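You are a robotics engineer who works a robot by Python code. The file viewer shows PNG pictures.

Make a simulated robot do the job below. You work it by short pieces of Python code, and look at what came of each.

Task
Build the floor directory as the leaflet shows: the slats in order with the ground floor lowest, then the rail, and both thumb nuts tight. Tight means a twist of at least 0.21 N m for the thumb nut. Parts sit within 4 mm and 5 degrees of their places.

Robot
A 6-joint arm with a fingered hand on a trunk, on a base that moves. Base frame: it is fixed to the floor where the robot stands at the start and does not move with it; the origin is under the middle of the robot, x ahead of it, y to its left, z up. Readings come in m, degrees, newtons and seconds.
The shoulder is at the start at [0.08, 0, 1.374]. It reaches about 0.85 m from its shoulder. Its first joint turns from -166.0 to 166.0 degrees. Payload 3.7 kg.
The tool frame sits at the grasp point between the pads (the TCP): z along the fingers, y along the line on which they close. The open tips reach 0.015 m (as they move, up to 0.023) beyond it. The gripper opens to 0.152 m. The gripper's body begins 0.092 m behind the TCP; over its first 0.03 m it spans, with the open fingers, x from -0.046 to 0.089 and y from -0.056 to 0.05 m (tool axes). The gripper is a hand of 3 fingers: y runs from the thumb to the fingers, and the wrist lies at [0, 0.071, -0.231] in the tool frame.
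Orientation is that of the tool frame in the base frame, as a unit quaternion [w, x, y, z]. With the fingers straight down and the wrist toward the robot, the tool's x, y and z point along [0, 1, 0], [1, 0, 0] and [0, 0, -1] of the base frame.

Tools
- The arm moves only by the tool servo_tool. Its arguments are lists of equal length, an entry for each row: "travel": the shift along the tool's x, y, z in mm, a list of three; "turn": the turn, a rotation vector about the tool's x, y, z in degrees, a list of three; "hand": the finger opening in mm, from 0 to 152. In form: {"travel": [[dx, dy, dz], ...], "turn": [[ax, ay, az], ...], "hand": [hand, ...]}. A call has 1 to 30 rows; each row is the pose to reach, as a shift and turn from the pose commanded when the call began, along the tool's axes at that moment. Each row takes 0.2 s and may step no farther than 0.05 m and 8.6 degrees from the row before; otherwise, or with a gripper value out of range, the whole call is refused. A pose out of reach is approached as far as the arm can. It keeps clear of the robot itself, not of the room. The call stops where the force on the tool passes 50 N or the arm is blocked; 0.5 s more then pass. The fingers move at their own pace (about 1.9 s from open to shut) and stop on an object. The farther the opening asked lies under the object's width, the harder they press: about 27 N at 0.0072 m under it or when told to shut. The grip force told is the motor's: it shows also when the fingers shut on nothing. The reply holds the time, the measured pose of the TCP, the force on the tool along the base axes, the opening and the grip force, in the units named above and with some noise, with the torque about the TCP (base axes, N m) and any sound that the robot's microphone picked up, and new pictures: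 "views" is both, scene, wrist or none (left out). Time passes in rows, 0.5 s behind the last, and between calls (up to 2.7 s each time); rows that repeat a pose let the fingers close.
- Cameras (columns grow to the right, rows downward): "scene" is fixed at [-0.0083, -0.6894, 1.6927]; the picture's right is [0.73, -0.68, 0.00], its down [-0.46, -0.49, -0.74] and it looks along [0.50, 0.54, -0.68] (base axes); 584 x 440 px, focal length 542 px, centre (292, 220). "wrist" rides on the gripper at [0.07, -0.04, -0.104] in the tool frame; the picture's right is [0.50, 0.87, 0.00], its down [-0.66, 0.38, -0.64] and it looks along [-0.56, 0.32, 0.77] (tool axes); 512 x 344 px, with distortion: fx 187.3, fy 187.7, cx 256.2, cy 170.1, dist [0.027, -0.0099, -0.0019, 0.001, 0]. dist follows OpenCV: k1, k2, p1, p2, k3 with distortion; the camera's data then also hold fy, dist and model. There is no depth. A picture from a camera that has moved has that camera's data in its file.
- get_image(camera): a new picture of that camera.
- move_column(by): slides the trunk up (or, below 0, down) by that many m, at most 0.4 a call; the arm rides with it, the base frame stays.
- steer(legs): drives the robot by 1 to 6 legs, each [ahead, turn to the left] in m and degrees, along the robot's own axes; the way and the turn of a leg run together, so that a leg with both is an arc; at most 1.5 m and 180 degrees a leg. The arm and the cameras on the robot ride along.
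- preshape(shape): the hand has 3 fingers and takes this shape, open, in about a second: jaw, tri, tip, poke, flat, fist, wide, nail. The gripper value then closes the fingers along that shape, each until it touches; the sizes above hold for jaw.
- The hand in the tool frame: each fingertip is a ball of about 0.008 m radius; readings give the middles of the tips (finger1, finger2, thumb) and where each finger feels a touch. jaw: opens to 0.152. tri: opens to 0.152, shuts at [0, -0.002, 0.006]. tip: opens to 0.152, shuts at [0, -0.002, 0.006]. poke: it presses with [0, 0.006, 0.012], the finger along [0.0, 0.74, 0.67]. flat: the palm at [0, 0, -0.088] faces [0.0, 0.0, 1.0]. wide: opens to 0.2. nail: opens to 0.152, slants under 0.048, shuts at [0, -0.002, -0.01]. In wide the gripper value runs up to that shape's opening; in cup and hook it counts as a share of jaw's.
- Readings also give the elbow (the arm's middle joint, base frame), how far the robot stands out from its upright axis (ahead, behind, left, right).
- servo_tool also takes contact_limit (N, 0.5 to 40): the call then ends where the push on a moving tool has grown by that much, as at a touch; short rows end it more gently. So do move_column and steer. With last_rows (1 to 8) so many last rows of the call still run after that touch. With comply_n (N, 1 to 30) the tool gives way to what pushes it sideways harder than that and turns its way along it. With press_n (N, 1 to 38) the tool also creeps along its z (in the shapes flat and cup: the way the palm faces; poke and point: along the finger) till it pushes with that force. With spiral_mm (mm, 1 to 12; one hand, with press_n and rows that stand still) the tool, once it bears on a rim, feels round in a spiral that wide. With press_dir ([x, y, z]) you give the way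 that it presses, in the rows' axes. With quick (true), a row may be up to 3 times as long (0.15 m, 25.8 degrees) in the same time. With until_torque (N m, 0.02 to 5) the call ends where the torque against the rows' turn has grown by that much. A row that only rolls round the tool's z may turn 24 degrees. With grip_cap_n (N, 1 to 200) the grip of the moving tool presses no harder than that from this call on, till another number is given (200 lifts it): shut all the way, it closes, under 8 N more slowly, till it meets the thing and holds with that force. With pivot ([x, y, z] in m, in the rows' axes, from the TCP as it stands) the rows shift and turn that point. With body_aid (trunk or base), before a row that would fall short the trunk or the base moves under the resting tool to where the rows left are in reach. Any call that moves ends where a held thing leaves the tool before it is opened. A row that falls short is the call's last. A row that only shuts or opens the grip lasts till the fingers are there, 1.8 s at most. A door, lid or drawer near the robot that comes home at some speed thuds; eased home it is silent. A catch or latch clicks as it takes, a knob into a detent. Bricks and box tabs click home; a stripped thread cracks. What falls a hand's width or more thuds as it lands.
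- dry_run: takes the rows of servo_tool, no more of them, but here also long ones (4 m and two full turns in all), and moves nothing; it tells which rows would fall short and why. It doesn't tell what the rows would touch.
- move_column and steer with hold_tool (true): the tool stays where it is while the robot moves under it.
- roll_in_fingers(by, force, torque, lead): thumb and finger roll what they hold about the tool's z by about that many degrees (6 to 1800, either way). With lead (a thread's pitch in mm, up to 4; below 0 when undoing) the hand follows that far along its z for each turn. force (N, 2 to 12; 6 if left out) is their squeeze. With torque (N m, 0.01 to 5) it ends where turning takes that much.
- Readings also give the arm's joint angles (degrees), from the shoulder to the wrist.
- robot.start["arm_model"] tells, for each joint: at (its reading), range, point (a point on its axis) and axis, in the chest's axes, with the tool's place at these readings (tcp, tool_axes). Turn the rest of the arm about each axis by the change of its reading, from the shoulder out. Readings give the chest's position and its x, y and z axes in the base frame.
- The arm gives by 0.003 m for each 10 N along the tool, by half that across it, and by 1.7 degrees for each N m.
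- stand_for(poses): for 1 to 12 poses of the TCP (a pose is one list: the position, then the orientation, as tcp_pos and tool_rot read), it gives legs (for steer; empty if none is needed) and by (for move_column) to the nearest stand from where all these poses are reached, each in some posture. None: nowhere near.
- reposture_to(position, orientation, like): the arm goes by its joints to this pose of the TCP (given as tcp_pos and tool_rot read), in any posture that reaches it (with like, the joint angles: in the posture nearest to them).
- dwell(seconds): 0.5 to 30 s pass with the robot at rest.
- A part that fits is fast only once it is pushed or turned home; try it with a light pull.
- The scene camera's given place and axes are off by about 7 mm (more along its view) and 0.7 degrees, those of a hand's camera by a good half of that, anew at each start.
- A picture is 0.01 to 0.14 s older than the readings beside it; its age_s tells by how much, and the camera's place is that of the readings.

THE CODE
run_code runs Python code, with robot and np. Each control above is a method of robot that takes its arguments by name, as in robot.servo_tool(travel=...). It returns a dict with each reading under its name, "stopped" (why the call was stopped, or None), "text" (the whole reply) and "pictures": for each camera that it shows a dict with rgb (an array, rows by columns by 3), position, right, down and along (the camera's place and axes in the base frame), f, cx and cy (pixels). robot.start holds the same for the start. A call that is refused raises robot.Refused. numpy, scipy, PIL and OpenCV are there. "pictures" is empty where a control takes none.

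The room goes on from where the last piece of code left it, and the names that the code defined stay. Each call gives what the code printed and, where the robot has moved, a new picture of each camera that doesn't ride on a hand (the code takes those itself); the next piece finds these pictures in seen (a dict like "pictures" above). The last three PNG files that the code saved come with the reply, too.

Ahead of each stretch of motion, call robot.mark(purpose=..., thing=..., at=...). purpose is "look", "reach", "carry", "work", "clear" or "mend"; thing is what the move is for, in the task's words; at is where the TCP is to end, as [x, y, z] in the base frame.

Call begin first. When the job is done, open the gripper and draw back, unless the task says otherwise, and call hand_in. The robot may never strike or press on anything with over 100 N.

Request:
begin()

```text
The code runs in /workdir/runs/start0.
clock: 0.0
tcp_pos: [0.1474, 0.5787, 1.0842]
tool_rot: [0.0, 0.707, 0.707, -0.001]
ft_force: [-0.6, -0.6, 0.5]
moment: [0.0, -0.04, -0.01]
gripper_width: 0.1519
finger_force: 0.2
shape: jaw
fingertips: [[0.0726, 0.0424, 0.0058], [-0.0732, 0.0422, 0.0062], [0.0005, -0.0846, 0.006]]
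joint angles: [-76.6, 69.9, 0.0, 33.3, 41.3, -108.7, 88.4]
elbow: [0.1558, 0.3216, 1.2905]
trunk travel left (down, up): [-0.734, 0.106]
robot x, y, heading: [-0.0011, 0.0007, 0.4]
stands out: [0.272, 0.268, 0.675, 0.304]
chest position: [-0.0004, 0.0008, 1.3745]
chest axes: [[1.0, 0.0, 0.0], [0.0, 1.0, -0.0002], [0.0, 0.0002, 1.0]]
at 0 s; pictures: scene
```

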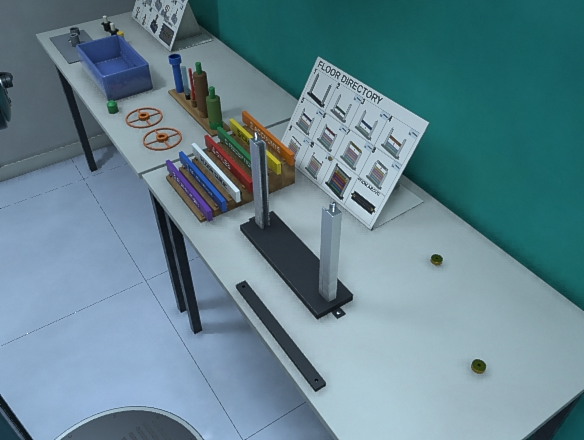

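```python
import json, os
from PIL import Image
print(robot.start.keys())
for k,v in robot.start.items():
    if k not in('pictures','text'): print(k, v)
p=robot.start['pictures']['scene']
print({k:v for k,v in p.items() if k!='rgb'})
im=Image.fromarray(p['rgb'])
im.resize((584*3,440*3),Image.LANCZOS).save('s0.png')
im.crop((270,45,440,240)).resize((170*7,195*7),Image.LANCZOS).save('s0_leaf.png')
r=robot.get_image(camera='wrist')
print(r.keys())
w=r['pictures']['wrist']
print({k:v for k,v in w.items() if k!='rgb'})
Image.fromarray(w['rgb']).resize((512*3,344*3),Image.LANCZOS).save('w0.png')
```

```text
dict_keys(['stopped', 'text', 'clock', 'tcp_pos', 'tool_rot', 'ft_force', 'moment', 'gripper_width', 'finger_force', 'shape', 'fingertips', 'joint angles', 'elbow', 'trunk travel left (down, up)', 'robot x, y, heading', 'stands out', 'chest position', 'chest axes', 'pictures', 'arm_model'])
stopped None
clock 0.0
tcp_pos [0.1474, 0.5787, 1.0842]
tool_rot [0.0, 0.707, 0.707, -0.001]
ft_force [-0.6, -0.6, 0.5]
moment [0.0, -0.04, -0.01]
gripper_width 0.1519
finger_force 0.2
shape jaw
fingertips [[0.0726, 0.0424, 0.0058], [-0.0732, 0.0422, 0.0062], [0.0005, -0.0846, 0.006]]
joint angles [-76.6, 69.9, 0.0, 33.3, 41.3, -108.7, 88.4]
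elbow [0.1558, 0.3216, 1.2905]
trunk travel left (down, up) [-0.734, 0.106]
robot x, y, heading [-0.0011, 0.0007, 0.4]
stands out [0.272, 0.268, 0.675, 0.304]
chest position [-0.0004, 0.0008, 1.3745]
chest axes [[1.0, 0.0, 0.0], [0.0, 1.0, -0.0002], [0.0, 0.0002, 1.0]]
arm_model {'at': [-76.56, 69.94, 0.0, 33.31, 41.3, -108.72, 88.42], 'range': [[-164.0, 164.0], [-66.0, 124.0], [0.0, 0.0], [2.0, 147.0], [-164.0, 164.0], [-115.0, 55.0], [-172.0, 172.0]], 'point': [[0.08, -0.0003, 0.0983], [0.08, -0.0003, 0.0001], [0.1024, 0.0933, -0.035], [0.1573, 0.3232, -0.084], [0.1782, 0.4103, -0.0989], [0.2184, 0.5788, -0.0581], [0.1734, 0.5788, -0.1117]], 'axis': [[0.0, 0.0002, -1.0], [0.9726, -0.2325, -0.0001], [0.0, 0.0, 0.0], [0.9726, -0.2325, -0.0001], [0.2263, 0.9467, 0.2294], [0.7658, -0.0274, -0.6425], [-0.6427, 0.0002, -0.7661]], 'slides': [False, False, False, False, False, False, False], 'tcp': [0.1478, 0.5789, -0.2887], 'tool_axes': [[0.0, 1.0, 0.0003], [1.0, 0.0, 0.0001], [0.0001, 0.0003, -1.0]]}
{'position': array([-0.0083, -0.6894,  1.6927]), 'right': array([ 0.7299, -0.6836,  0.    ]), 'down': array([-0.4614, -0.4926, -0.7378]), 'along': array([ 0.5044,  0.5385, -0.675 ]), 'f': 542.3, 'cx': 292.0, 'cy': 220.0, 'age_s': 0.042}
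dict_keys(['stopped', 'text', 'taken', 'pictures'])
{'position': array([0.1082, 0.6494, 1.1899]), 'right': array([8.663e-01, 4.996e-01, 7.000e-04]), 'down': array([ 0.3816, -0.6629,  0.6441]), 'along': array([ 0.3222, -0.5577, -0.765 ]), 'f': 187.3, 'cx': 256.2, 'cy': 170.1, 'fy': 187.7, 'dist': array([ 0.027 , -0.0099, -0.0019,  0.001 ,  0.    ]), 'model': 'radial', 'age_s': 0.028}
at 0 s; pictures: s0.png, s0_leaf.png, w0.png
```

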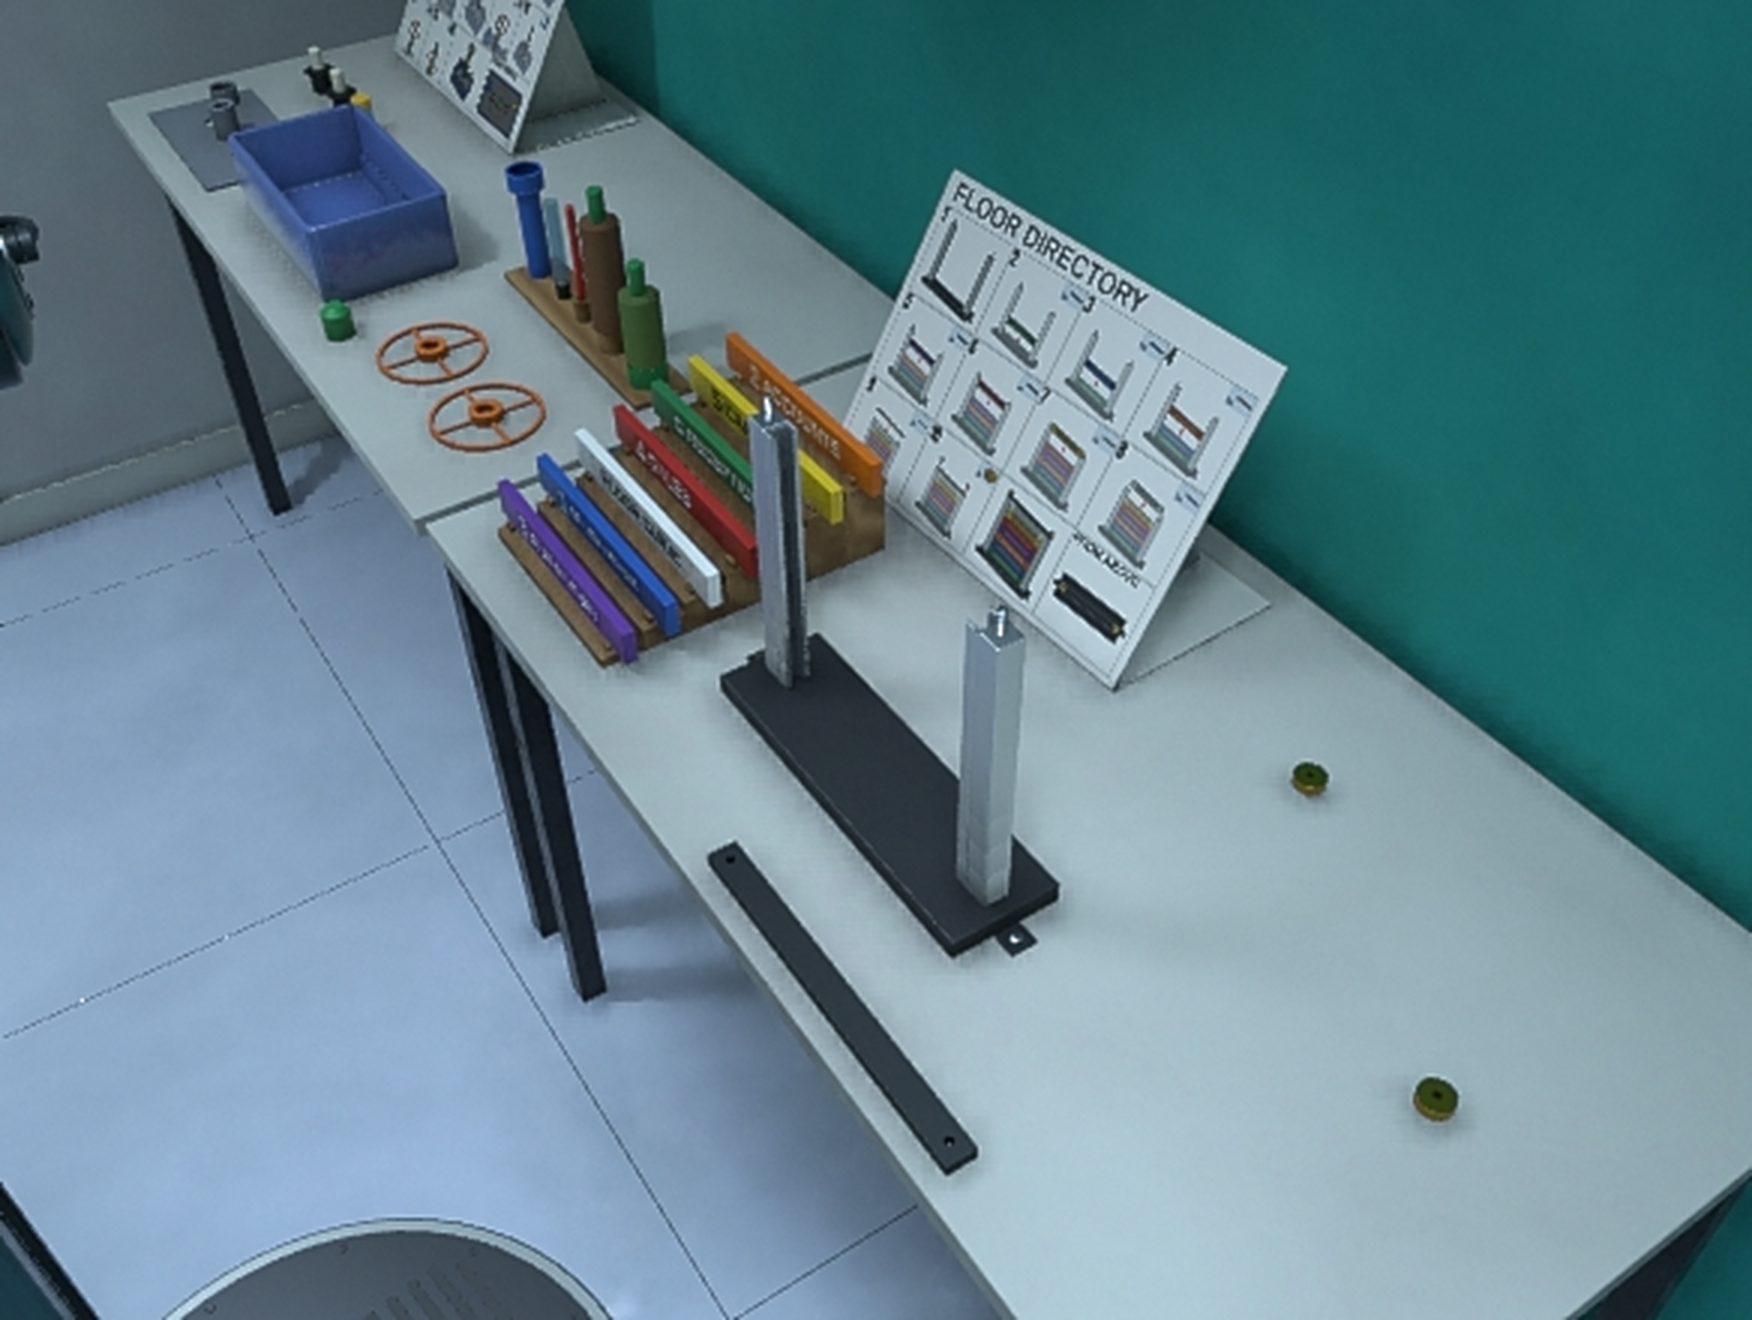

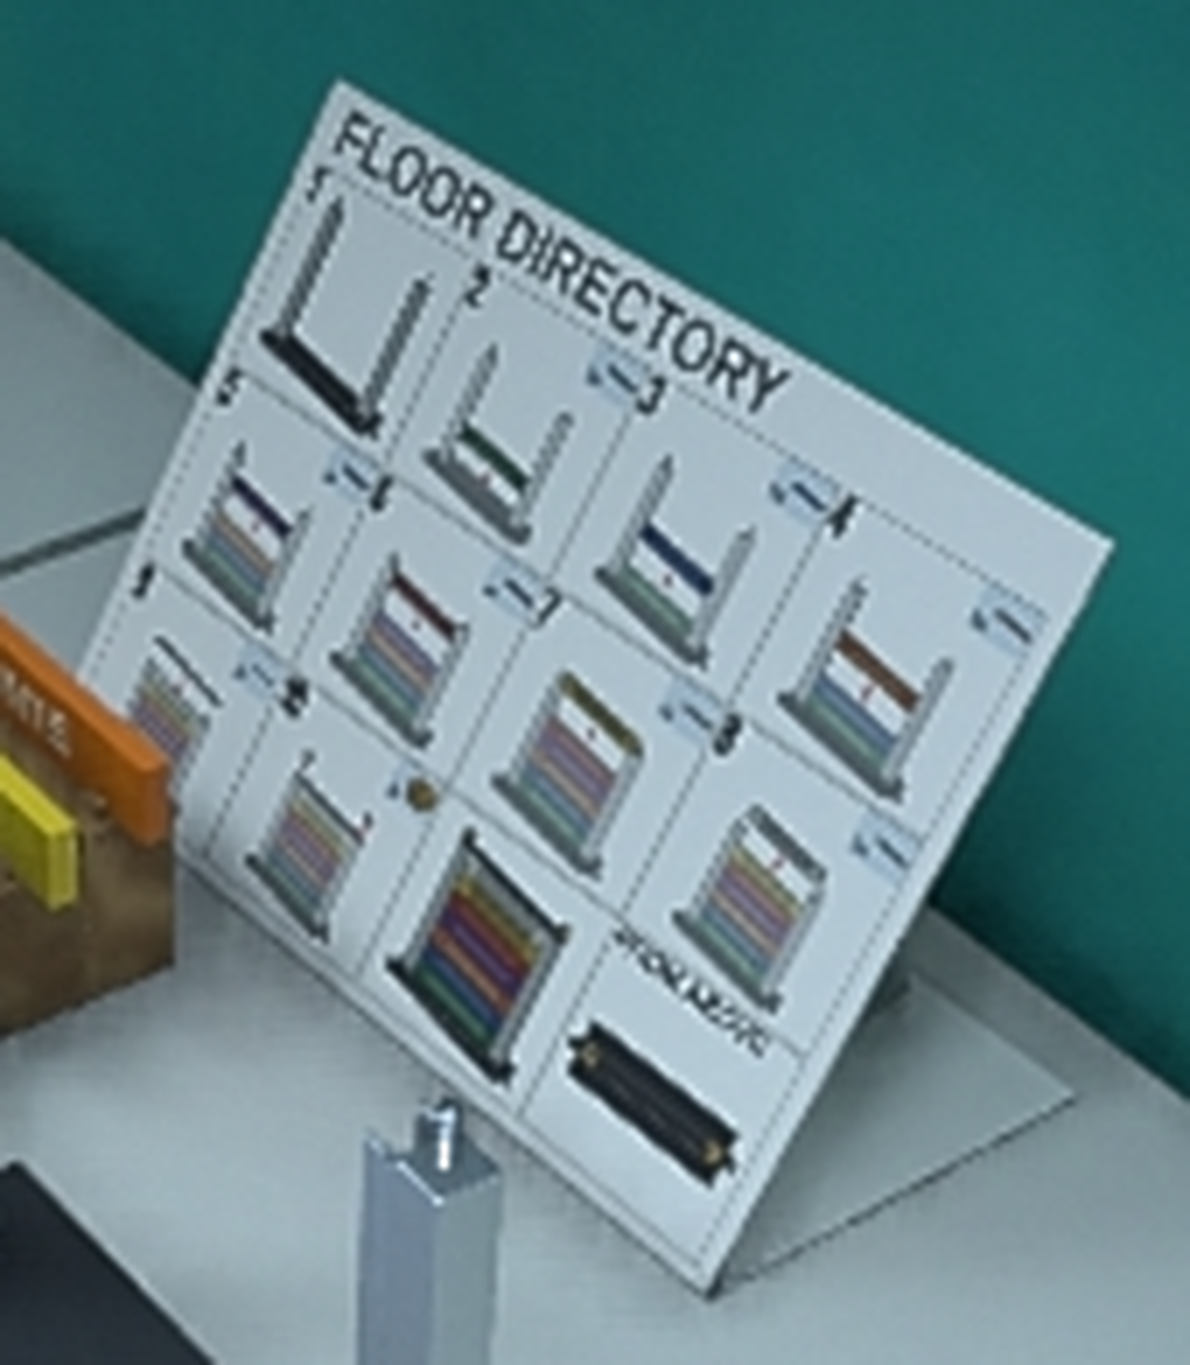

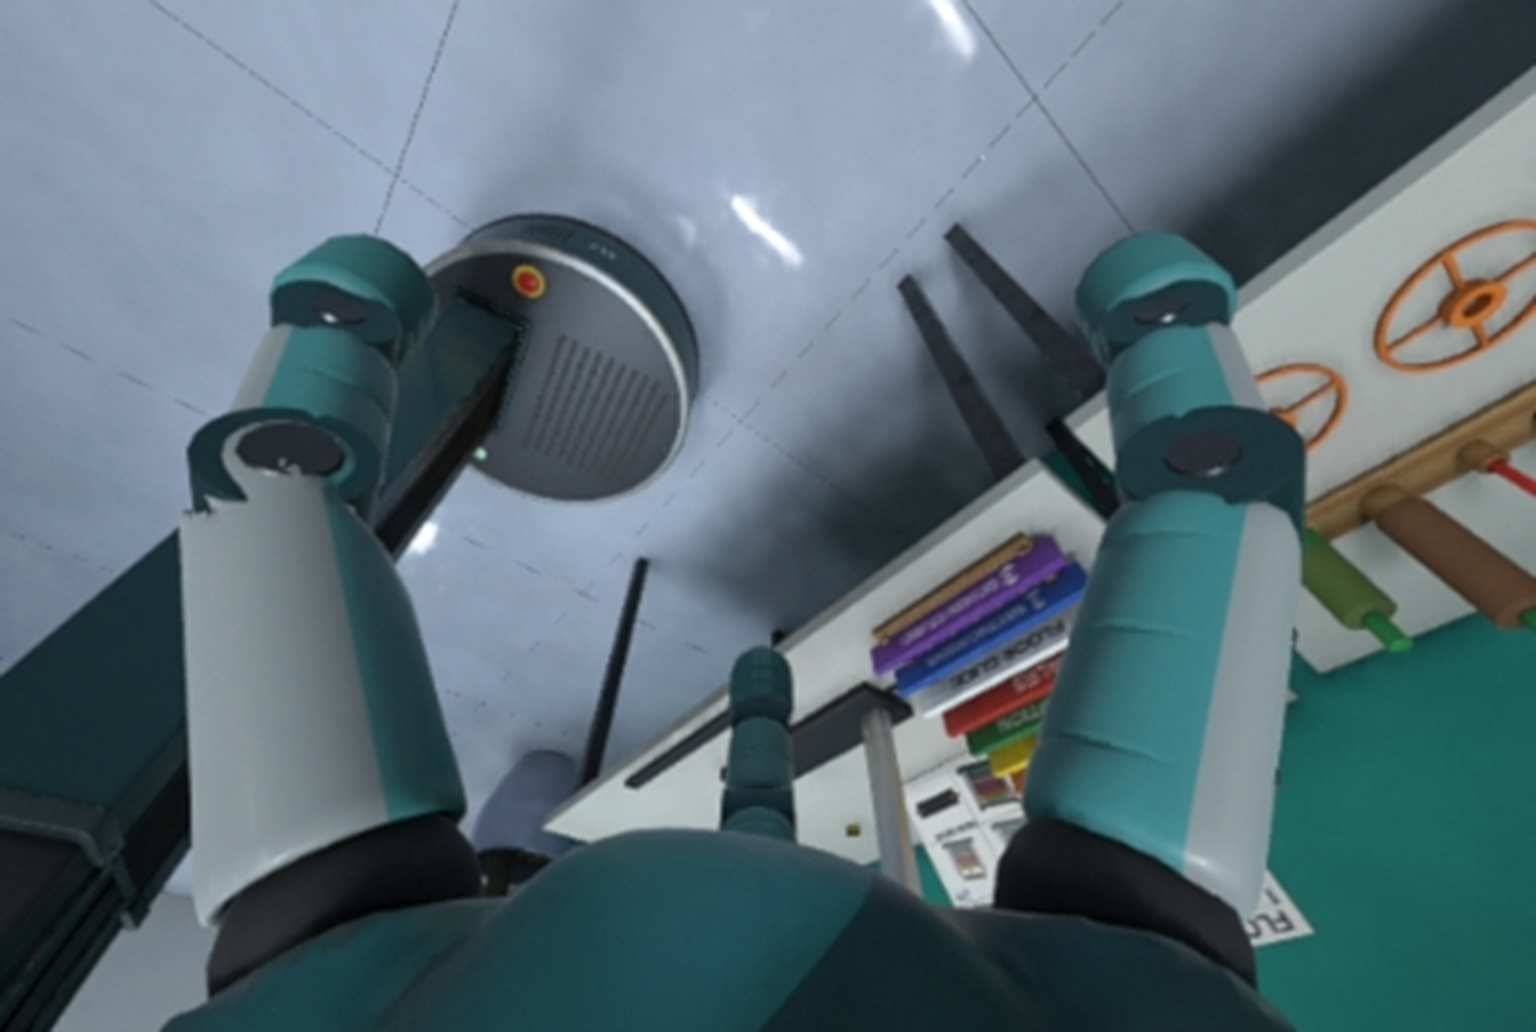

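```python
import cv2
from scipy.spatial.transform import Rotation as Rot
def grab(cam,n=6):
    acc=None
    for i in range(n):
        r=robot.get_image(camera=cam); p=r['pictures'][cam]
        acc=p['rgb'].astype(float) if acc is None else acc+p['rgb']
    p=dict(p); p['rgb']=(acc/n); return p
def crop(p,box,s,name,grid=10,gamma=1.0,pts=None):
    x0,y0,x1,y1=box
    a=np.clip(p['rgb'],0,255).astype(np.float32)
    a=255*(a/255)**gamma
    M=np.array([[s,0,(-x0+0.5)*s-0.5],[0,s,(-y0+0.5)*s-0.5]],float)
    b=cv2.warpAffine(a,M,(int((x1-x0)*s),int((y1-y0)*s)),flags=cv2.INTER_CUBIC)
    b=np.ascontiguousarray(np.clip(b,0,255).astype(np.uint8))
    if grid:
        for x in range((x0//grid+1)*grid,x1,grid):
            X=int((x-x0+0.5)*s-0.5); cv2.line(b,(X,0),(X,8),(255,255,0),1); cv2.putText(b,str(x),(X-12,20),0,0.4,(255,255,0),1)
        for y in range((y0//grid+1)*grid,y1,grid):
            Y=int((y-y0+0.5)*s-0.5); cv2.line(b,(0,Y),(8,Y),(255,255,0),1); cv2.putText(b,str(y),(10,Y+4),0,0.4,(255,255,0),1)
    if pts is not None:
        for q in pts:
            X=int(round((q[0]-x0+0.5)*s-0.5));Y=int(round((q[1]-y0+0.5)*s-0.5))
            cv2.drawMarker(b,(X,Y),(255,0,255),cv2.MARKER_CROSS,9,1)
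    Image.fromarray(b).save(name)
    return b
S0=grab('scene',10); W0=grab('wrist',6)
print(robot.get_image(camera='scene')['text'])
crop(S0,(155,100,305,230),9,'a.png')
crop(S0,(225,190,365,400),6,'b.png',gamma=0.7)
crop(W0,(190,160,450,330),5,'c.png')
```

```text
taken
at 0 s; pictures: a.png, b.png, c.png
```

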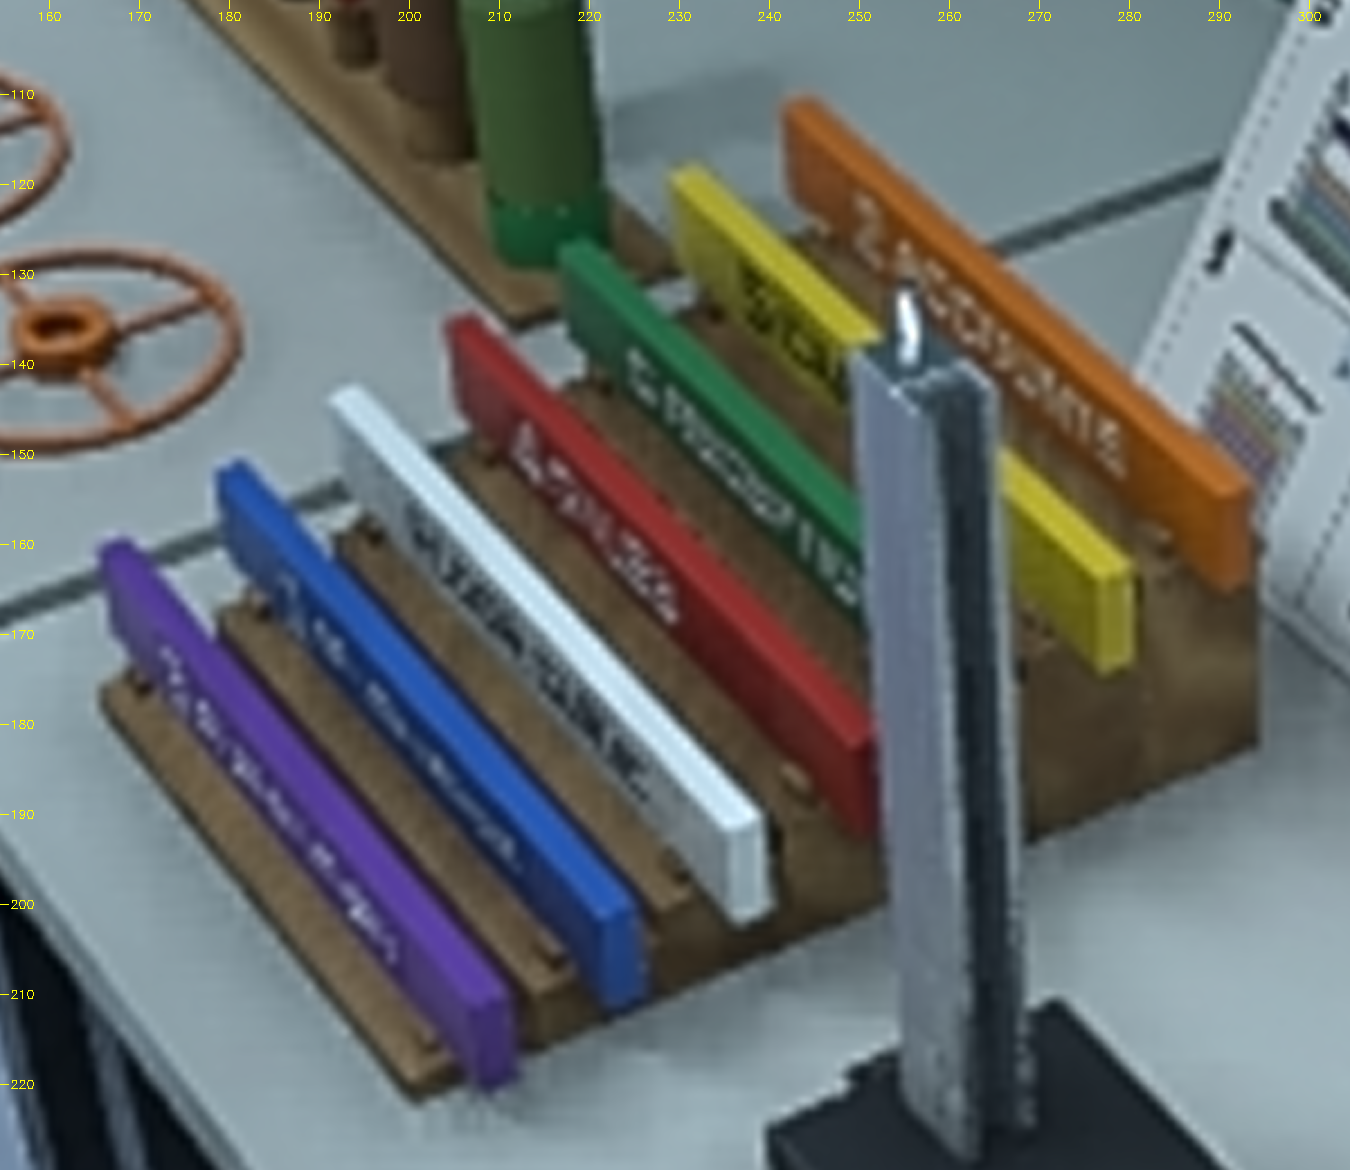

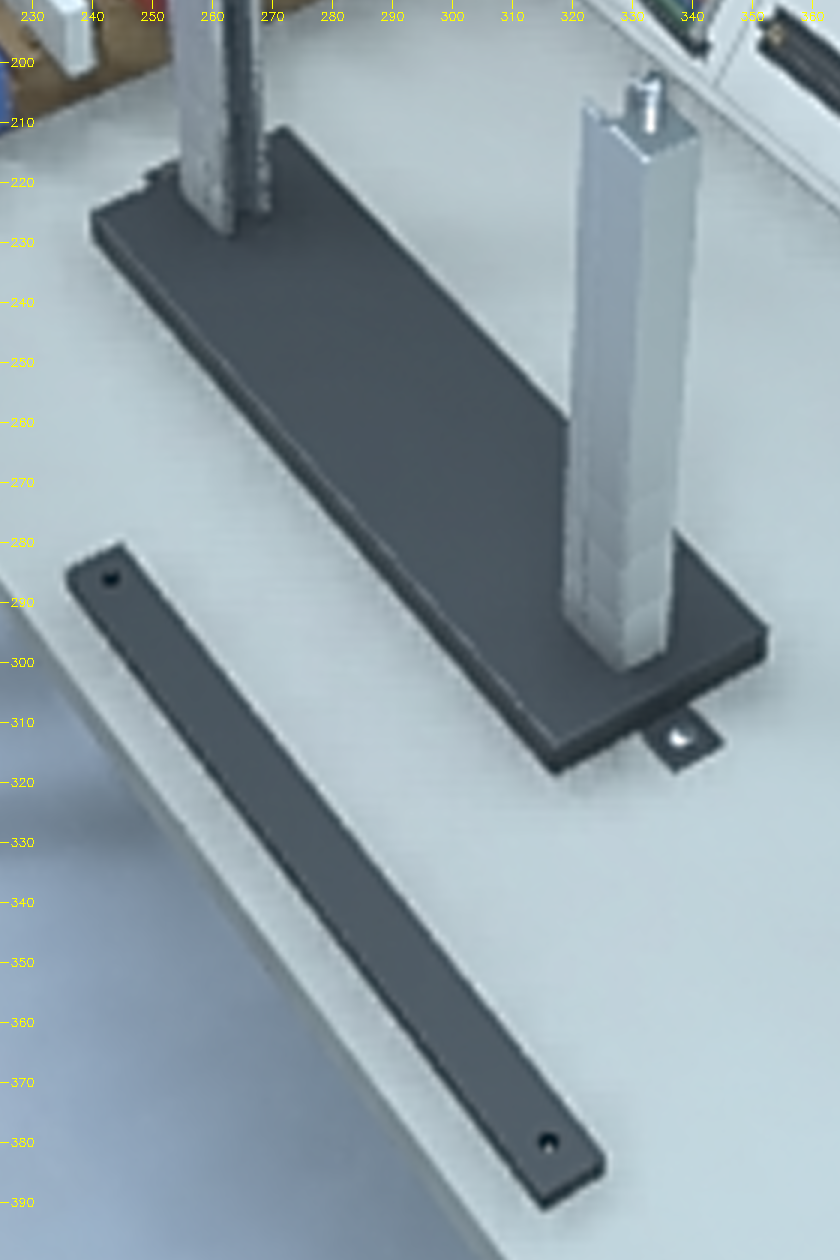

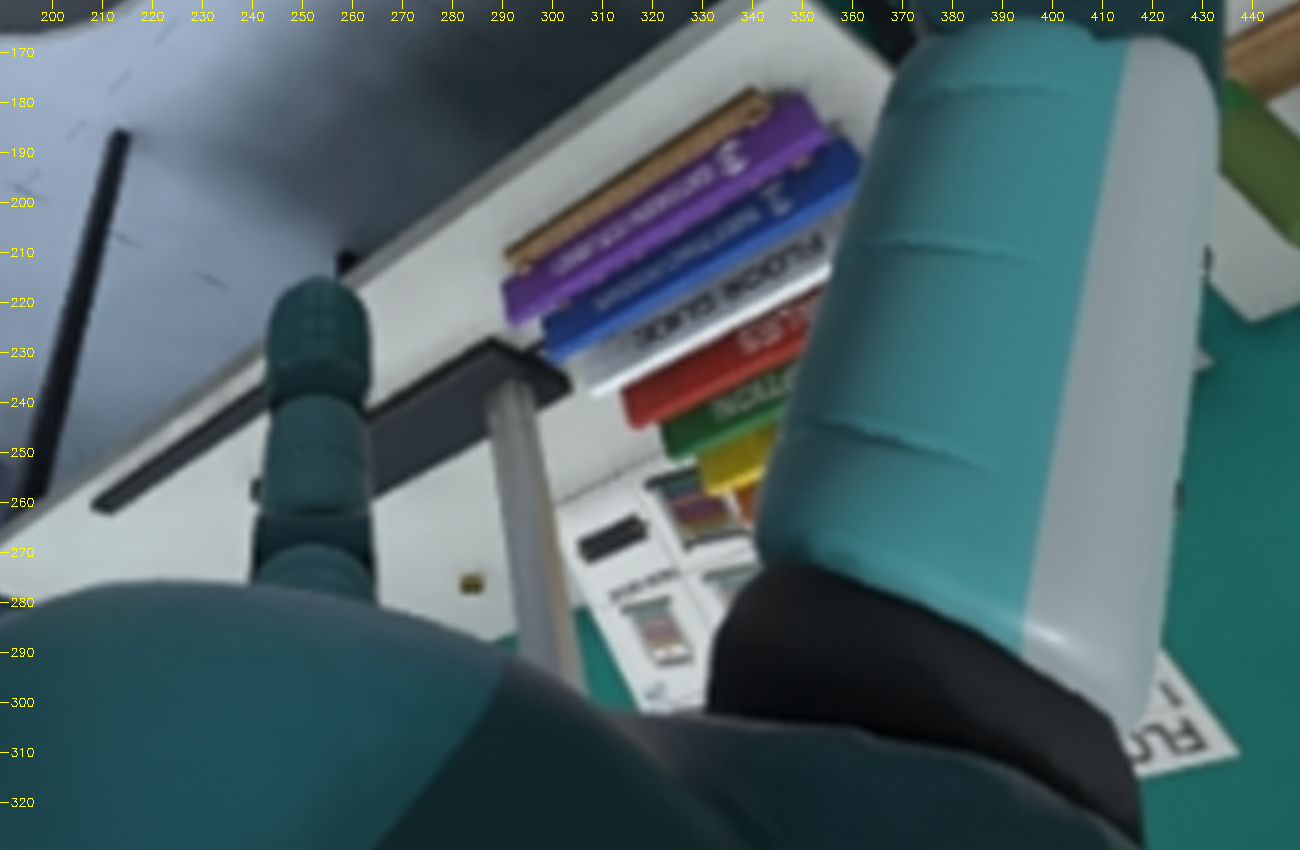

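```python
def ray(p,uv):
    u,v=uv
    if 'dist' in p:
        K=np.array([[p['f'],0,p['cx']],[0,p['fy'],p['cy']],[0,0,1.]])
        x,y=cv2.undistortPoints(np.array([[[u,v]]],float),K,np.array(p['dist'],float))[0,0]
    else:
        x=(u-p['cx'])/p['f']; y=(v-p['cy'])/p['f']
    d=np.array(p['along'])+x*np.array(p['right'])+y*np.array(p['down'])
    return np.array(p['position'],float),d/np.linalg.norm(d)
def proj(p,X):
    X=np.atleast_2d(np.array(X,float))-np.array(p['position'])
    c=np.stack([X@np.array(p['right']),X@np.array(p['down']),X@np.array(p['along'])],1)
    x=c[:,0]/c[:,2];y=c[:,1]/c[:,2]
    if 'dist' in p:
        k1,k2,p1,p2,k3=p['dist'];r2=x*x+y*y;f=1+k1*r2+k2*r2*r2+k3*r2**3
        x,y=x*f+2*p1*x*y+p2*(r2+2*x*x),y*f+p1*(r2+2*y*y)+2*p2*x*y
    return np.stack([p['cx']+p['f']*x,p['cy']+p.get('fy',p['f'])*y],1)
def onz(p,uv,z):
    o,d=ray(p,uv); return o+d*(z-o[2])/d[2]
def tri(*obs):
    A=np.zeros((3,3));b=np.zeros(3);R=[]
    for p,uv in obs:
        o,d=ray(p,uv);M=np.eye(3)-np.outer(d,d);A+=M;b+=M@o;R.append((o,M))
    X=np.linalg.solve(A,b)
    return X,[float(np.linalg.norm(M@(X-o))) for o,M in R]
np.set_printoptions(precision=4,suppress=True,linewidth=160)
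print('nut far',tri((S0,(436.5,259)),(W0,(283.7,276))))
print('base corner near-left top',tri((S0,(240,225)),(W0,(288,228.5))))
print('base corner far-left top',tri((S0,(272,210.7)),(W0,(303.5,237))))
print('rack corner',tri((S0,(165.7,177.5)),(W0,(340,177.5))))
print('rack corner2',tri((S0,(200.7,221.5)),(W0,(290.5,209.5))))
print('rail end',tri((S0,(315.3,390.5)),(W0,(208,260))))
print('leaflet top left',tri((S0,(318,56.3)),(W0,(437.5,310))))
print('purple top right front',tri((S0,(207.5,211.3)),(W0,(291.5,223))))
```

```text
nut far (array([ 0.8352, -0.2816,  0.7573]), [0.008868946646441618, 0.008868946646441838])
base corner near-left top (array([0.57  , 0.1253, 0.7587]), [0.009448067863925009, 0.00944806786392494])
base corner far-left top (array([0.6636, 0.1086, 0.7608]), [0.009179000632844703, 0.009179000632844927])
rack corner (array([0.551 , 0.4316, 0.7472]), [0.007375452117894892, 0.007375452117894835])
rack corner2 (array([0.515 , 0.2181, 0.7448]), [0.008045687977964996, 0.008045687977964873])
rail end (array([ 0.3894, -0.3226,  0.749 ]), [0.008110243228661836, 0.008110243228661686])
leaflet top left (array([1.0085, 0.291 , 1.0104]), [0.004255600865798886, 0.004255600865798735])
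purple top right front (array([0.5271, 0.1967, 0.7871]), [0.007183238811368685, 0.007183238811368615])
at 0 s; pictures: none, as the robot has not moved
```

```python
zt=0.745
for n,uv,z in [('base NL',(240,225),.012),('base FL',(272,210.7),.012),('base NR',(317,314.3),.012),('base FR',(352.5,294.5),.012),('base NR bot',(317.3,318.7),0),
 ('postL foot',(263,229),.012),('postL foot2',(254.7,222.5),.012),('postL foot3',(269.5,225),.012),('postR foot',(328.3,301.7),.012),('postR2',(318.5,291.5),.012),('postR3',(335.5,298),.012),
 ('rail h1',(243,286),.008),('rail h2',(316,380),.008),('rail c',(235.5,285),.008),('rail c',(245,280.2),.008),('rail c',(315.3,388.3),.008),('rail c',(325.5,382.5),.008),
 ('nut1',(436.7,257.5),.012),('nut2',(479,365.3),.012),('rack',(165.7,178.5),0),('rack',(201,222),0),('rack',(294.5,182.5),0),('leaf',(371.5,229),0),('table edge',(141,175),0),('table edge',(337,439),0),('table back',(583,311),0)]:
    print(n,onz(S0,uv,zt+z))
def height(p,uv,xy):
    o,d=ray(p,uv);t=((np.array(xy)-o[:2])@d[:2])/(d[:2]@d[:2]);return o+t*d
print(height(S0,(332,216.7),onz(S0,(328.3,301.7),zt+.012)[:2]))
print(height(S0,(257,145),onz(S0,(263,229),zt+.012)[:2]))
crop(S0,(240,120,280,160),20,'a.png',grid=5)
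crop(S0,(312,190,352,230),20,'b.png',grid=5)
crop(S0,(460,348,500,388),20,'c.png',grid=5)
```

```text
base NL [0.582  0.1334 0.757 ]
base FL [0.6774 0.1189 0.757 ]
base NR [ 0.525  -0.1986  0.757 ]
base FR [ 0.6214 -0.2139  0.757 ]
base NR bot [ 0.5239 -0.2011  0.745 ]
postL foot [0.6149 0.0824 0.757 ]
postL foot2 [0.6152 0.1151 0.757 ]
postL foot3 [0.6365 0.0823 0.757 ]
postR foot [ 0.5675 -0.1913  0.757 ]
postR2 [ 0.5723 -0.1561  0.757 ]
postR3 [ 0.5866 -0.1949  0.757 ]
rail h1 [ 0.4614 -0.0255  0.753 ]
rail h2 [ 0.4134 -0.3074  0.753 ]
rail c [ 0.4509 -0.0116  0.753 ]
rail c [ 0.4758 -0.0152  0.753 ]
rail c [ 0.3998 -0.3191  0.753 ]
rail c [ 0.4229 -0.3238  0.753 ]
nut1 [ 0.8517 -0.2744  0.757 ]
nut2 [ 0.6698 -0.5063  0.757 ]
rack [0.5582 0.4374 0.745 ]
rack [0.5234 0.2215 0.745 ]
rack [0.8113 0.1754 0.745 ]
leaf [ 0.8243 -0.0963  0.745 ]
table edge [0.5158 0.4991 0.745 ]
table edge [ 0.3605 -0.4139  0.745 ]
table back [ 0.9629 -0.5838  0.745 ]
[ 0.5646 -0.188   1.008 ]
[0.6118 0.0849 1.0109]
at 0 s; pictures: a.png, b.png, c.png
```

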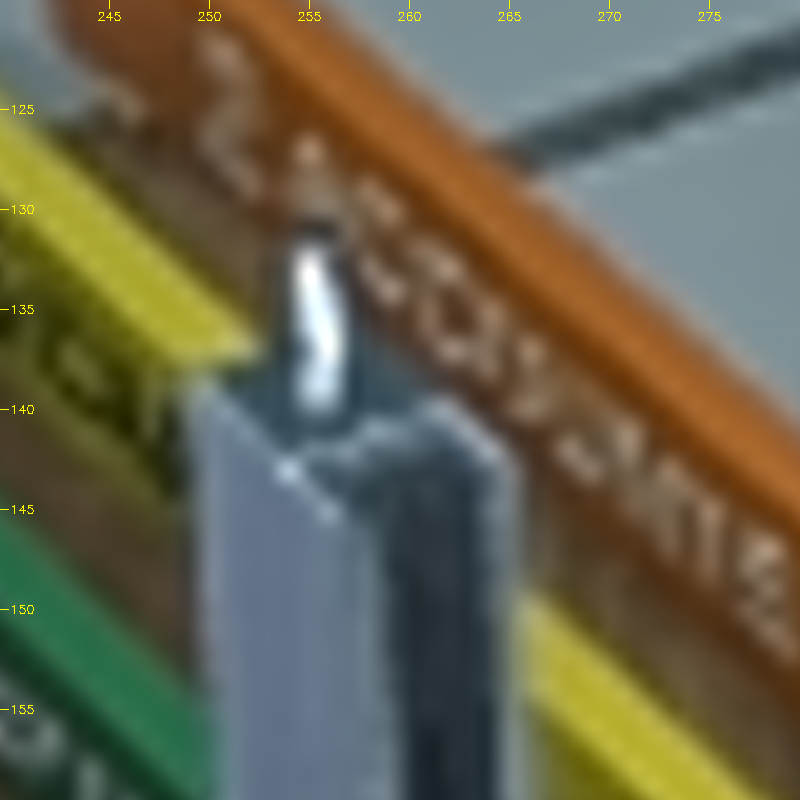

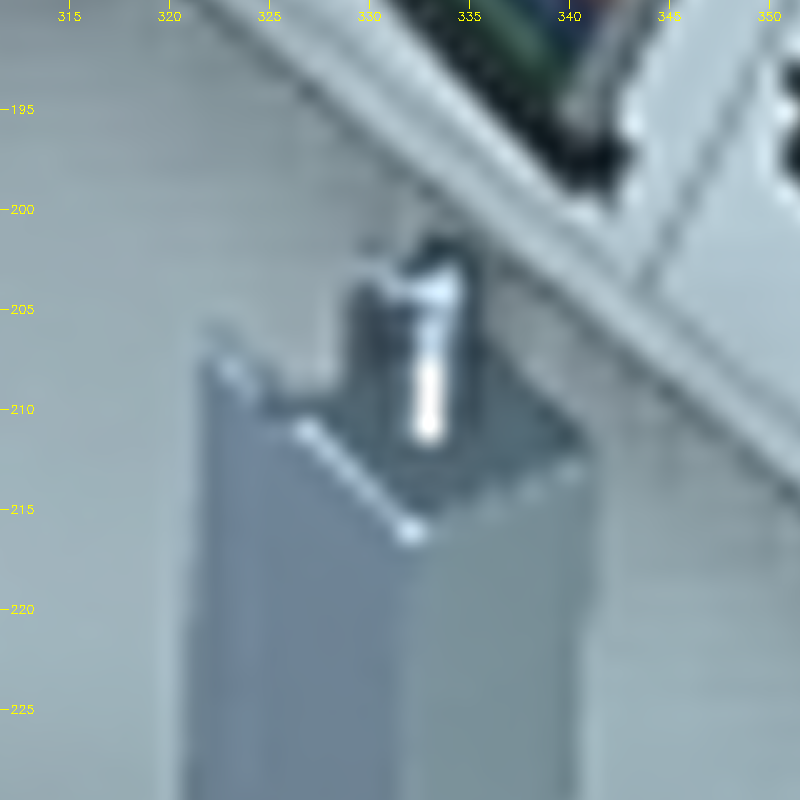

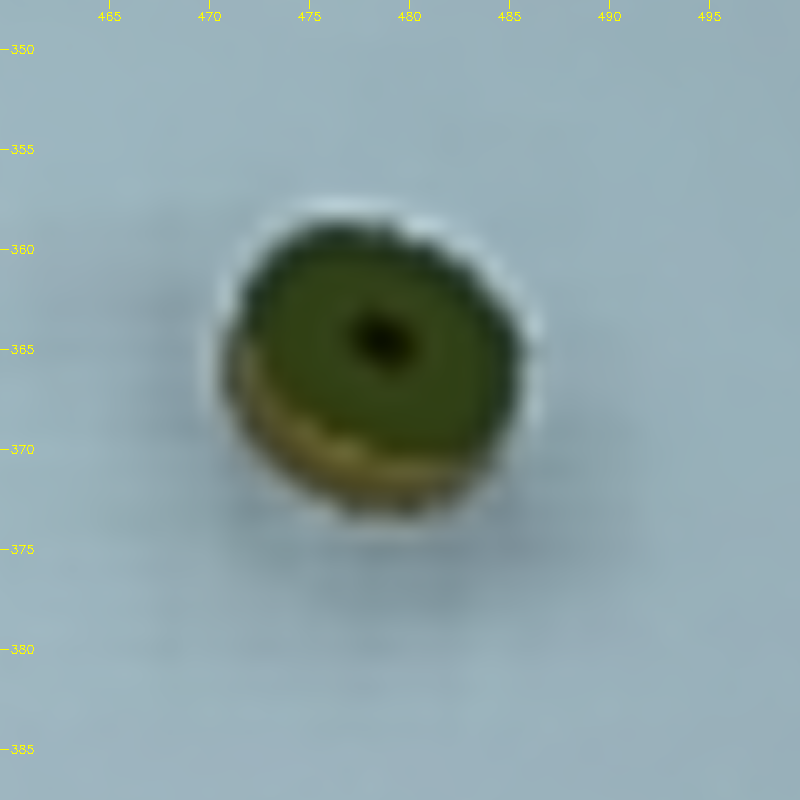

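```python
from scipy.optimize import least_squares
AM=robot.start['arm_model']
q0=np.array(AM['at']);PT=np.array(AM['point']);AX=np.array(AM['axis']);RG=np.array(AM['range'])
J=[0,1,3,4,5,6]
T0R=np.array(AM['tool_axes']).T; T0p=np.array(AM['tcp'])
def fk(q,full=False):
    R=np.eye(3);t=np.zeros(3);pts=[]
    for j in J:
        pts.append(R@PT[j]+t)
        Rj=Rot.from_rotvec(AX[j]/np.linalg.norm(AX[j])*np.radians(q[j]-q0[j])).as_matrix()
        tj=PT[j]-Rj@PT[j]
        t=R@tj+t;R=R@Rj
    if full: return R@T0p+t,R@T0R,np.array(pts)
    return R@T0p+t,R@T0R
def ik(p,R,qi):
    def f(x):
        q=np.zeros(7);q[J]=x;pp,RR=fk(q)
        return np.r_[(pp-p)*1000,Rot.from_matrix(RR@R.T).as_rotvec()*200]
    x0=np.clip(np.array(qi,float)[J],RG[J,0]+1e-3,RG[J,1]-1e-3)
    s=least_squares(f,x0,bounds=(RG[J,0],RG[J,1]),max_nfev=60)
    q=np.zeros(7);q[J]=s.x
    return q,np.linalg.norm(s.fun)
def Rdown(yaw):
    # yaw: heading of the tool's y axis in the base frame
    c,s=np.cos(np.radians(yaw)),np.sin(np.radians(yaw))
    y=np.array([c,s,0]);z=np.array([0,0,-1.]);return np.stack([np.cross(y,z),y,z],1)
def ikw(p,R,stand,qi):
    x,y,h,z=stand;Rz=Rot.from_euler('z',h,degrees=True).as_matrix()
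    return ik(Rz.T@(np.array(p)-[x,y,z]),Rz.T@R,qi)
print(Rdown(0))
print(fk(np.zeros(7),True))
# slats
for n,a,b in [('purple',(167.5,160),(209.3,210)),('blue',(180.5,151.5),(223,200)),('white',(193,143),(237,190.5)),('red',(206,135),(250.5,180.5)),('yellow',(231.5,118.7),(278,163)),('orange',(243.5,111),(291.3,154))]:
    for z in (0.79,0.82,0.85,0.88):
        A=onz(S0,a,z);B=onz(S0,b,z);print(n,z,(A+B)/2,round(np.linalg.norm(A-B),4),round(np.degrees(np.arctan2((A-B)[0],(A-B)[1])),1))
for uv in [(152,98),(176,108),(160,150),(232,125),(200,167),(176,94)]:
    print(uv,[onz(W0,uv,z) for z in (0.2,0.3)])
crop(W0,(0,50,256,330),4,'a.png',gamma=0.6,grid=20)
```

```text
[[-0.  1.  0.]
 [ 1.  0.  0.]
 [ 0.  0. -1.]]
(array([ 0.174, -0.   , -0.825]), array([[ 0.0001,  0.7661,  0.6427],
       [ 1.    , -0.0002,  0.0001],
       [ 0.0003,  0.6427, -0.7661]]), array([[ 0.08  , -0.0003,  0.0983],
       [ 0.08  , -0.0003,  0.0001],
       [ 0.115 , -0.0002, -0.3412],
       [ 0.08  , -0.0002, -0.4249],
       [ 0.0799, -0.0001, -0.6029],
       [ 0.0799, -0.0001, -0.6729]]))
purple 0.79 [0.5608 0.3259 0.79  ] 0.2547 9.5
purple 0.82 [0.5419 0.2921 0.82  ] 0.2463 9.5
purple 0.85 [0.523  0.2584 0.85  ] 0.2378 9.5
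purple 0.88 [0.5041 0.2246 0.88  ] 0.2293 9.5
blue 0.79 [0.6104 0.3341 0.79  ] 0.2568 9.6
blue 0.82 [0.5898 0.3001 0.82  ] 0.2483 9.6
blue 0.85 [0.5693 0.2661 0.85  ] 0.2398 9.6
blue 0.88 [0.5487 0.2321 0.88  ] 0.2312 9.6
white 0.79 [0.6611 0.3421 0.79  ] 0.262 9.6
white 0.82 [0.6389 0.3079 0.82  ] 0.2533 9.6
white 0.85 [0.6166 0.2736 0.85  ] 0.2446 9.6
white 0.88 [0.5944 0.2393 0.88  ] 0.2359 9.6
red 0.79 [0.7139 0.3502 0.79  ] 0.2616 9.5
red 0.82 [0.6899 0.3156 0.82  ] 0.2529 9.5
red 0.85 [0.6659 0.2811 0.85  ] 0.2442 9.5
red 0.88 [0.6419 0.2465 0.88  ] 0.2355 9.5
yellow 0.79 [0.823  0.3637 0.79  ] 0.2735 10.3
yellow 0.82 [0.7953 0.3287 0.82  ] 0.2645 10.3
yellow 0.85 [0.7677 0.2937 0.85  ] 0.2554 10.3
yellow 0.88 [0.7401 0.2587 0.88  ] 0.2463 10.3
orange 0.79 [0.8791 0.3715 0.79  ] 0.2771 10.0
orange 0.82 [0.8496 0.3363 0.82  ] 0.2679 10.0
orange 0.85 [0.8201 0.301  0.85  ] 0.2587 10.0
orange 0.88 [0.7906 0.2658 0.88  ] 0.2495 10.0
(152, 98) [array([-0.1858,  0.0793,  0.2   ]), array([-0.1561,  0.1369,  0.3   ])]
(176, 108) [array([-0.0656,  0.089 ,  0.2   ]), array([-0.048 ,  0.1456,  0.3   ])]
(160, 150) [array([-0.0827, -0.2325,  0.2   ]), array([-0.0634, -0.1435,  0.3   ])]
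(232, 125) [array([0.2364, 0.1505, 0.2   ]), array([0.2235, 0.2009, 0.3   ])]
(200, 167) [array([ 0.1802, -0.2395,  0.2   ]), array([ 0.1729, -0.1497,  0.3   ])]
(176, 94) [array([-0.0842,  0.1621,  0.2   ]), array([-0.0647,  0.2114,  0.3   ])]
at 0 s; pictures: a.png
```

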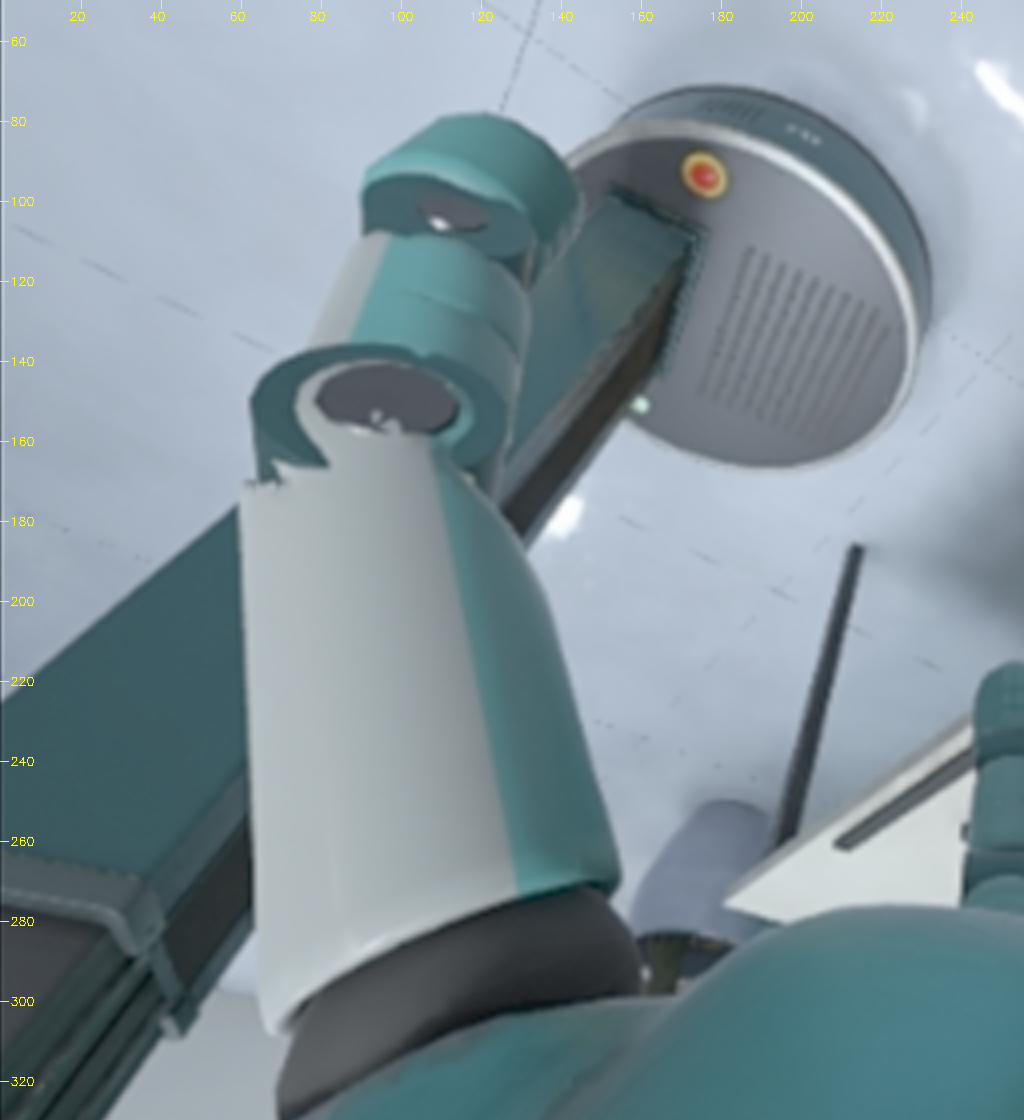

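```python
RB=Rdown(170.4)
targets={'purple':(0.561,0.326,0.775),'green':(0.725,0.298,0.83),'orange':(0.807,0.284,0.855),'orangeUp':(0.807,0.284,0.93),'via':(0.70,0.2,1.08),'top':(0.60,-0.04,1.08),'bot':(0.60,-0.04,0.775),'rail':(0.437,-0.166,0.745),
'nut1':(0.852,-0.274,0.75),'nut2':(0.67,-0.506,0.75),'studL':(0.625,0.10,1.07),'studR':(0.578,-0.18,1.07)}
posts=[(0.626,0.10),(0.579,-0.178)]
def clear(q,stand):
    x,y,h,z=stand;Rz=Rot.from_euler('z',h,degrees=True).as_matrix()
    _,_,P=fk(q,True);P=P@Rz.T+[x,y,z]
    s=np.concatenate([np.linspace(P[i],P[i+1],8) for i in range(1,5)])
    d=[]
    for px,py in posts:
        d.append(np.sqrt((s[:,0]-px)**2+(s[:,1]-py)**2+np.maximum(s[:,2]-1.03,0)**2).min())
    return min(d)
qi=np.array([0,40,0,60,0,-60,0.])
for stand in [(0.2,0,0,1.374),(0.25,0,0,1.374),(0.28,0,0,1.374),(0.25,0,0,1.30),(0.28,0,0,1.33),(0.32,0,0,1.374)]:
    print(stand)
    for n,p in targets.items():
        best=None
        for q7 in(-150,0,150):
            qi[6]=q7
            q,e=ikw(p,RB,stand,qi)
            if best is None or e<best[1]-1e-3:best=(q,e)
        q,e=best
        print('  ',n,q[J].round(0),round(e,1),round(clear(q,stand),3))
```

```text
(0.2, 0, 0, 1.374)
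   purple [ -58.   18.   67.  -39.  -72. -105.] 0.0 0.24
   green [ -40.   36.   49.  -34.  -61. -120.] 0.0 0.15
   orange [ -33.   56.   14.  -39.  -43. -115.] 6.9 0.158
   orangeUp [ -33.   49.   45.  -29.  -65. -132.] 0.0 0.159
   via [ -31.   36.  108.  -27. -110. -156.] 0.0 0.167
   top [   8.   14.  147.    1. -115. -172.] 36.2 0.215
   bot [   5.   -8.  100.   -6.  -52. -172.] 6.2 0.139
   rail [ 60. -19. 103.  35. -61. 118.] 0.0 0.168
   nut1 [ 27.  47.  13.  40. -15. 128.] 69.3 0.05
   nut2 [  56.   47.   13. -125.   30.  -88.] 81.4 0.161
   studL [ -23.   20.  135.  -23. -115. -166.] 14.1 0.176
   studR [  37.   18.  138.   20. -115.  168.] 15.9 0.173
(0.25, 0, 0, 1.374)
   purple [ -64.   14.   74.  -39.  -78. -101.] 0.0 0.224
   green [ -44.   27.   65.  -33.  -69. -121.] 0.0 0.134
   orange [ -36.   39.   48.  -32.  -61. -125.] 0.0 0.116
   orangeUp [ -36.   39.   65.  -28.  -76. -134.] 0.0 0.13
   via [ -35.   31.  119.  -30. -115. -157.] 3.6 0.144
   top [  10.   10.  147.    2. -115. -172.] 57.6 0.193
   bot [   5.  -16.  107.   -6.  -51. -172.] 7.9 0.137
   rail [ 76. -22. 105.  39. -69. 103.] 0.0 0.168
   nut1 [ 30.  45.  13.  39. -19. 127.] 39.3 0.066
   nut2 [  60.   47.   13. -127.   34.  -90.] 63.5 0.15
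   studL [ -28.   12.  146.  -28. -115. -164.] 27.3 0.17
   studR [  45.   11.  147.   26. -115.  166.] 27.6 0.168
(0.28, 0, 0, 1.374)
   purple [-69.  11.  77. -40. -82. -98.] 0.0 0.212
   green [ -46.   23.   72.  -34.  -73. -120.] 0.0 0.124
   orange [ -38.   33.   59.  -31.  -67. -126.] 0.0 0.101
   orangeUp [ -38.   34.   74.  -29.  -80. -135.] 0.0 0.115
   via [ -39.   26.  125.  -34. -115. -157.] 15.3 0.132
   top [  11.    7.  147.    3. -115. -172.] 75.9 0.182
   bot [   5.  -21.  110.   -7.  -49. -172.] 9.0 0.136
   rail [ 87. -23. 105.  40. -76.  94.] 0.0 0.168
   nut1 [ 32.  45.  13.  39. -21. 126.] 22.2 0.074
   nut2 [  63.   46.   13. -127.   37.  -91.] 54.2 0.146
   studL [ -33.    9.  147.  -32. -115. -163.] 36.8 0.157
   studR [  52.    9.  147.   32. -115.  164.] 37.1 0.156
(0.25, 0, 0, 1.3)
   purple [ -64.   13.   91.  -38.  -91. -111.] 0.0 0.224
   green [ -44.   28.   80.  -31.  -82. -130.] 0.0 0.132
   orange [ -36.   39.   65.  -28.  -76. -134.] 0.0 0.095
   orangeUp [ -36.   42.   75.  -27.  -87. -141.] 0.0 0.103
   via [ -39.   37.  122.  -38. -115. -163.] 41.0 0.121
   top [  -9.   17.  147.  -29. -115.  172.] 105.7 0.131
   bot [   4.  -16.  123.   -7.  -67. -172.] 11.3 0.134
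   rail [ 76. -24. 122.  37. -82. 113.] 0.0 0.168
   nut1 [ 30.  52.  13.  27. -30. 141.] 4.3 0.06
   nut2 [ 61.  53.  13.  45. -43. 101.] 30.1 0.152
   studL [ -36.   19.  147.  -43. -115. -172.] 71.7 0.141
   studR [  53.   19.  147.   42. -115.  172.] 74.0 0.137
(0.28, 0, 0, 1.33)
   purple [ -69.   11.   88.  -39.  -89. -104.] 0.0 0.212
   green [ -46.   23.   81.  -33.  -81. -126.] 0.0 0.123
   orange [ -38.   33.   69.  -30.  -75. -132.] 0.0 0.089
   orangeUp [ -38.   36.   80.  -28.  -87. -138.] 0.0 0.098
   via [ -41.   30.  128.  -39. -115. -161.] 38.2 0.117
   top [  -6.   11.  147.  -24. -115.  172.] 105.3 0.137
   bot [   4.  -22.  120.   -7.  -59. -172.] 10.7 0.134
   rail [ 87. -24. 116.  39. -83. 100.] 0.0 0.168
   nut1 [ 32.  49.  13.  31. -28. 135.] 0.4 0.075
   nut2 [  63.   50.   13. -132.   42.  -85.] 33.4 0.148
   studL [ -39.   13.  147.  -43. -115. -168.] 66.2 0.138
   studR [  58.   13.  147.   43. -115.  168.] 66.5 0.136
(0.32, 0, 0, 1.374)
   purple [-75.   9.  80. -40. -86. -94.] 0.0 0.192
   green [ -51.   18.   80.  -35.  -78. -118.] 0.0 0.111
   orange [ -41.   27.   71.  -32.  -73. -126.] 0.0 0.084
   orangeUp [ -41.   29.   84.  -30.  -86. -134.] 0.0 0.096
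   via [ -45.   21.  133.  -38. -115. -156.] 28.6 0.118
   top [  18.    3.  147.    9. -115.  172.] 98.9 0.163
   bot [ 15. -27. 114.   6. -47. 172.] 4.2 0.138
   rail [102. -22. 105.  40. -86.  83.] 0.0 0.168
   nut1 [ 34.  44.  13.  39. -25. 124.] 0.7 0.092
   nut2 [  67.   46.   13. -128.   40.  -93.] 43.3 0.143
   studL [ -42.    5.  147.  -41. -115. -161.] 56.2 0.141
   studR [  62.    6.  147.   41. -115.  160.] 52.7 0.144
at 0 s; pictures: none, as the robot has not moved
```

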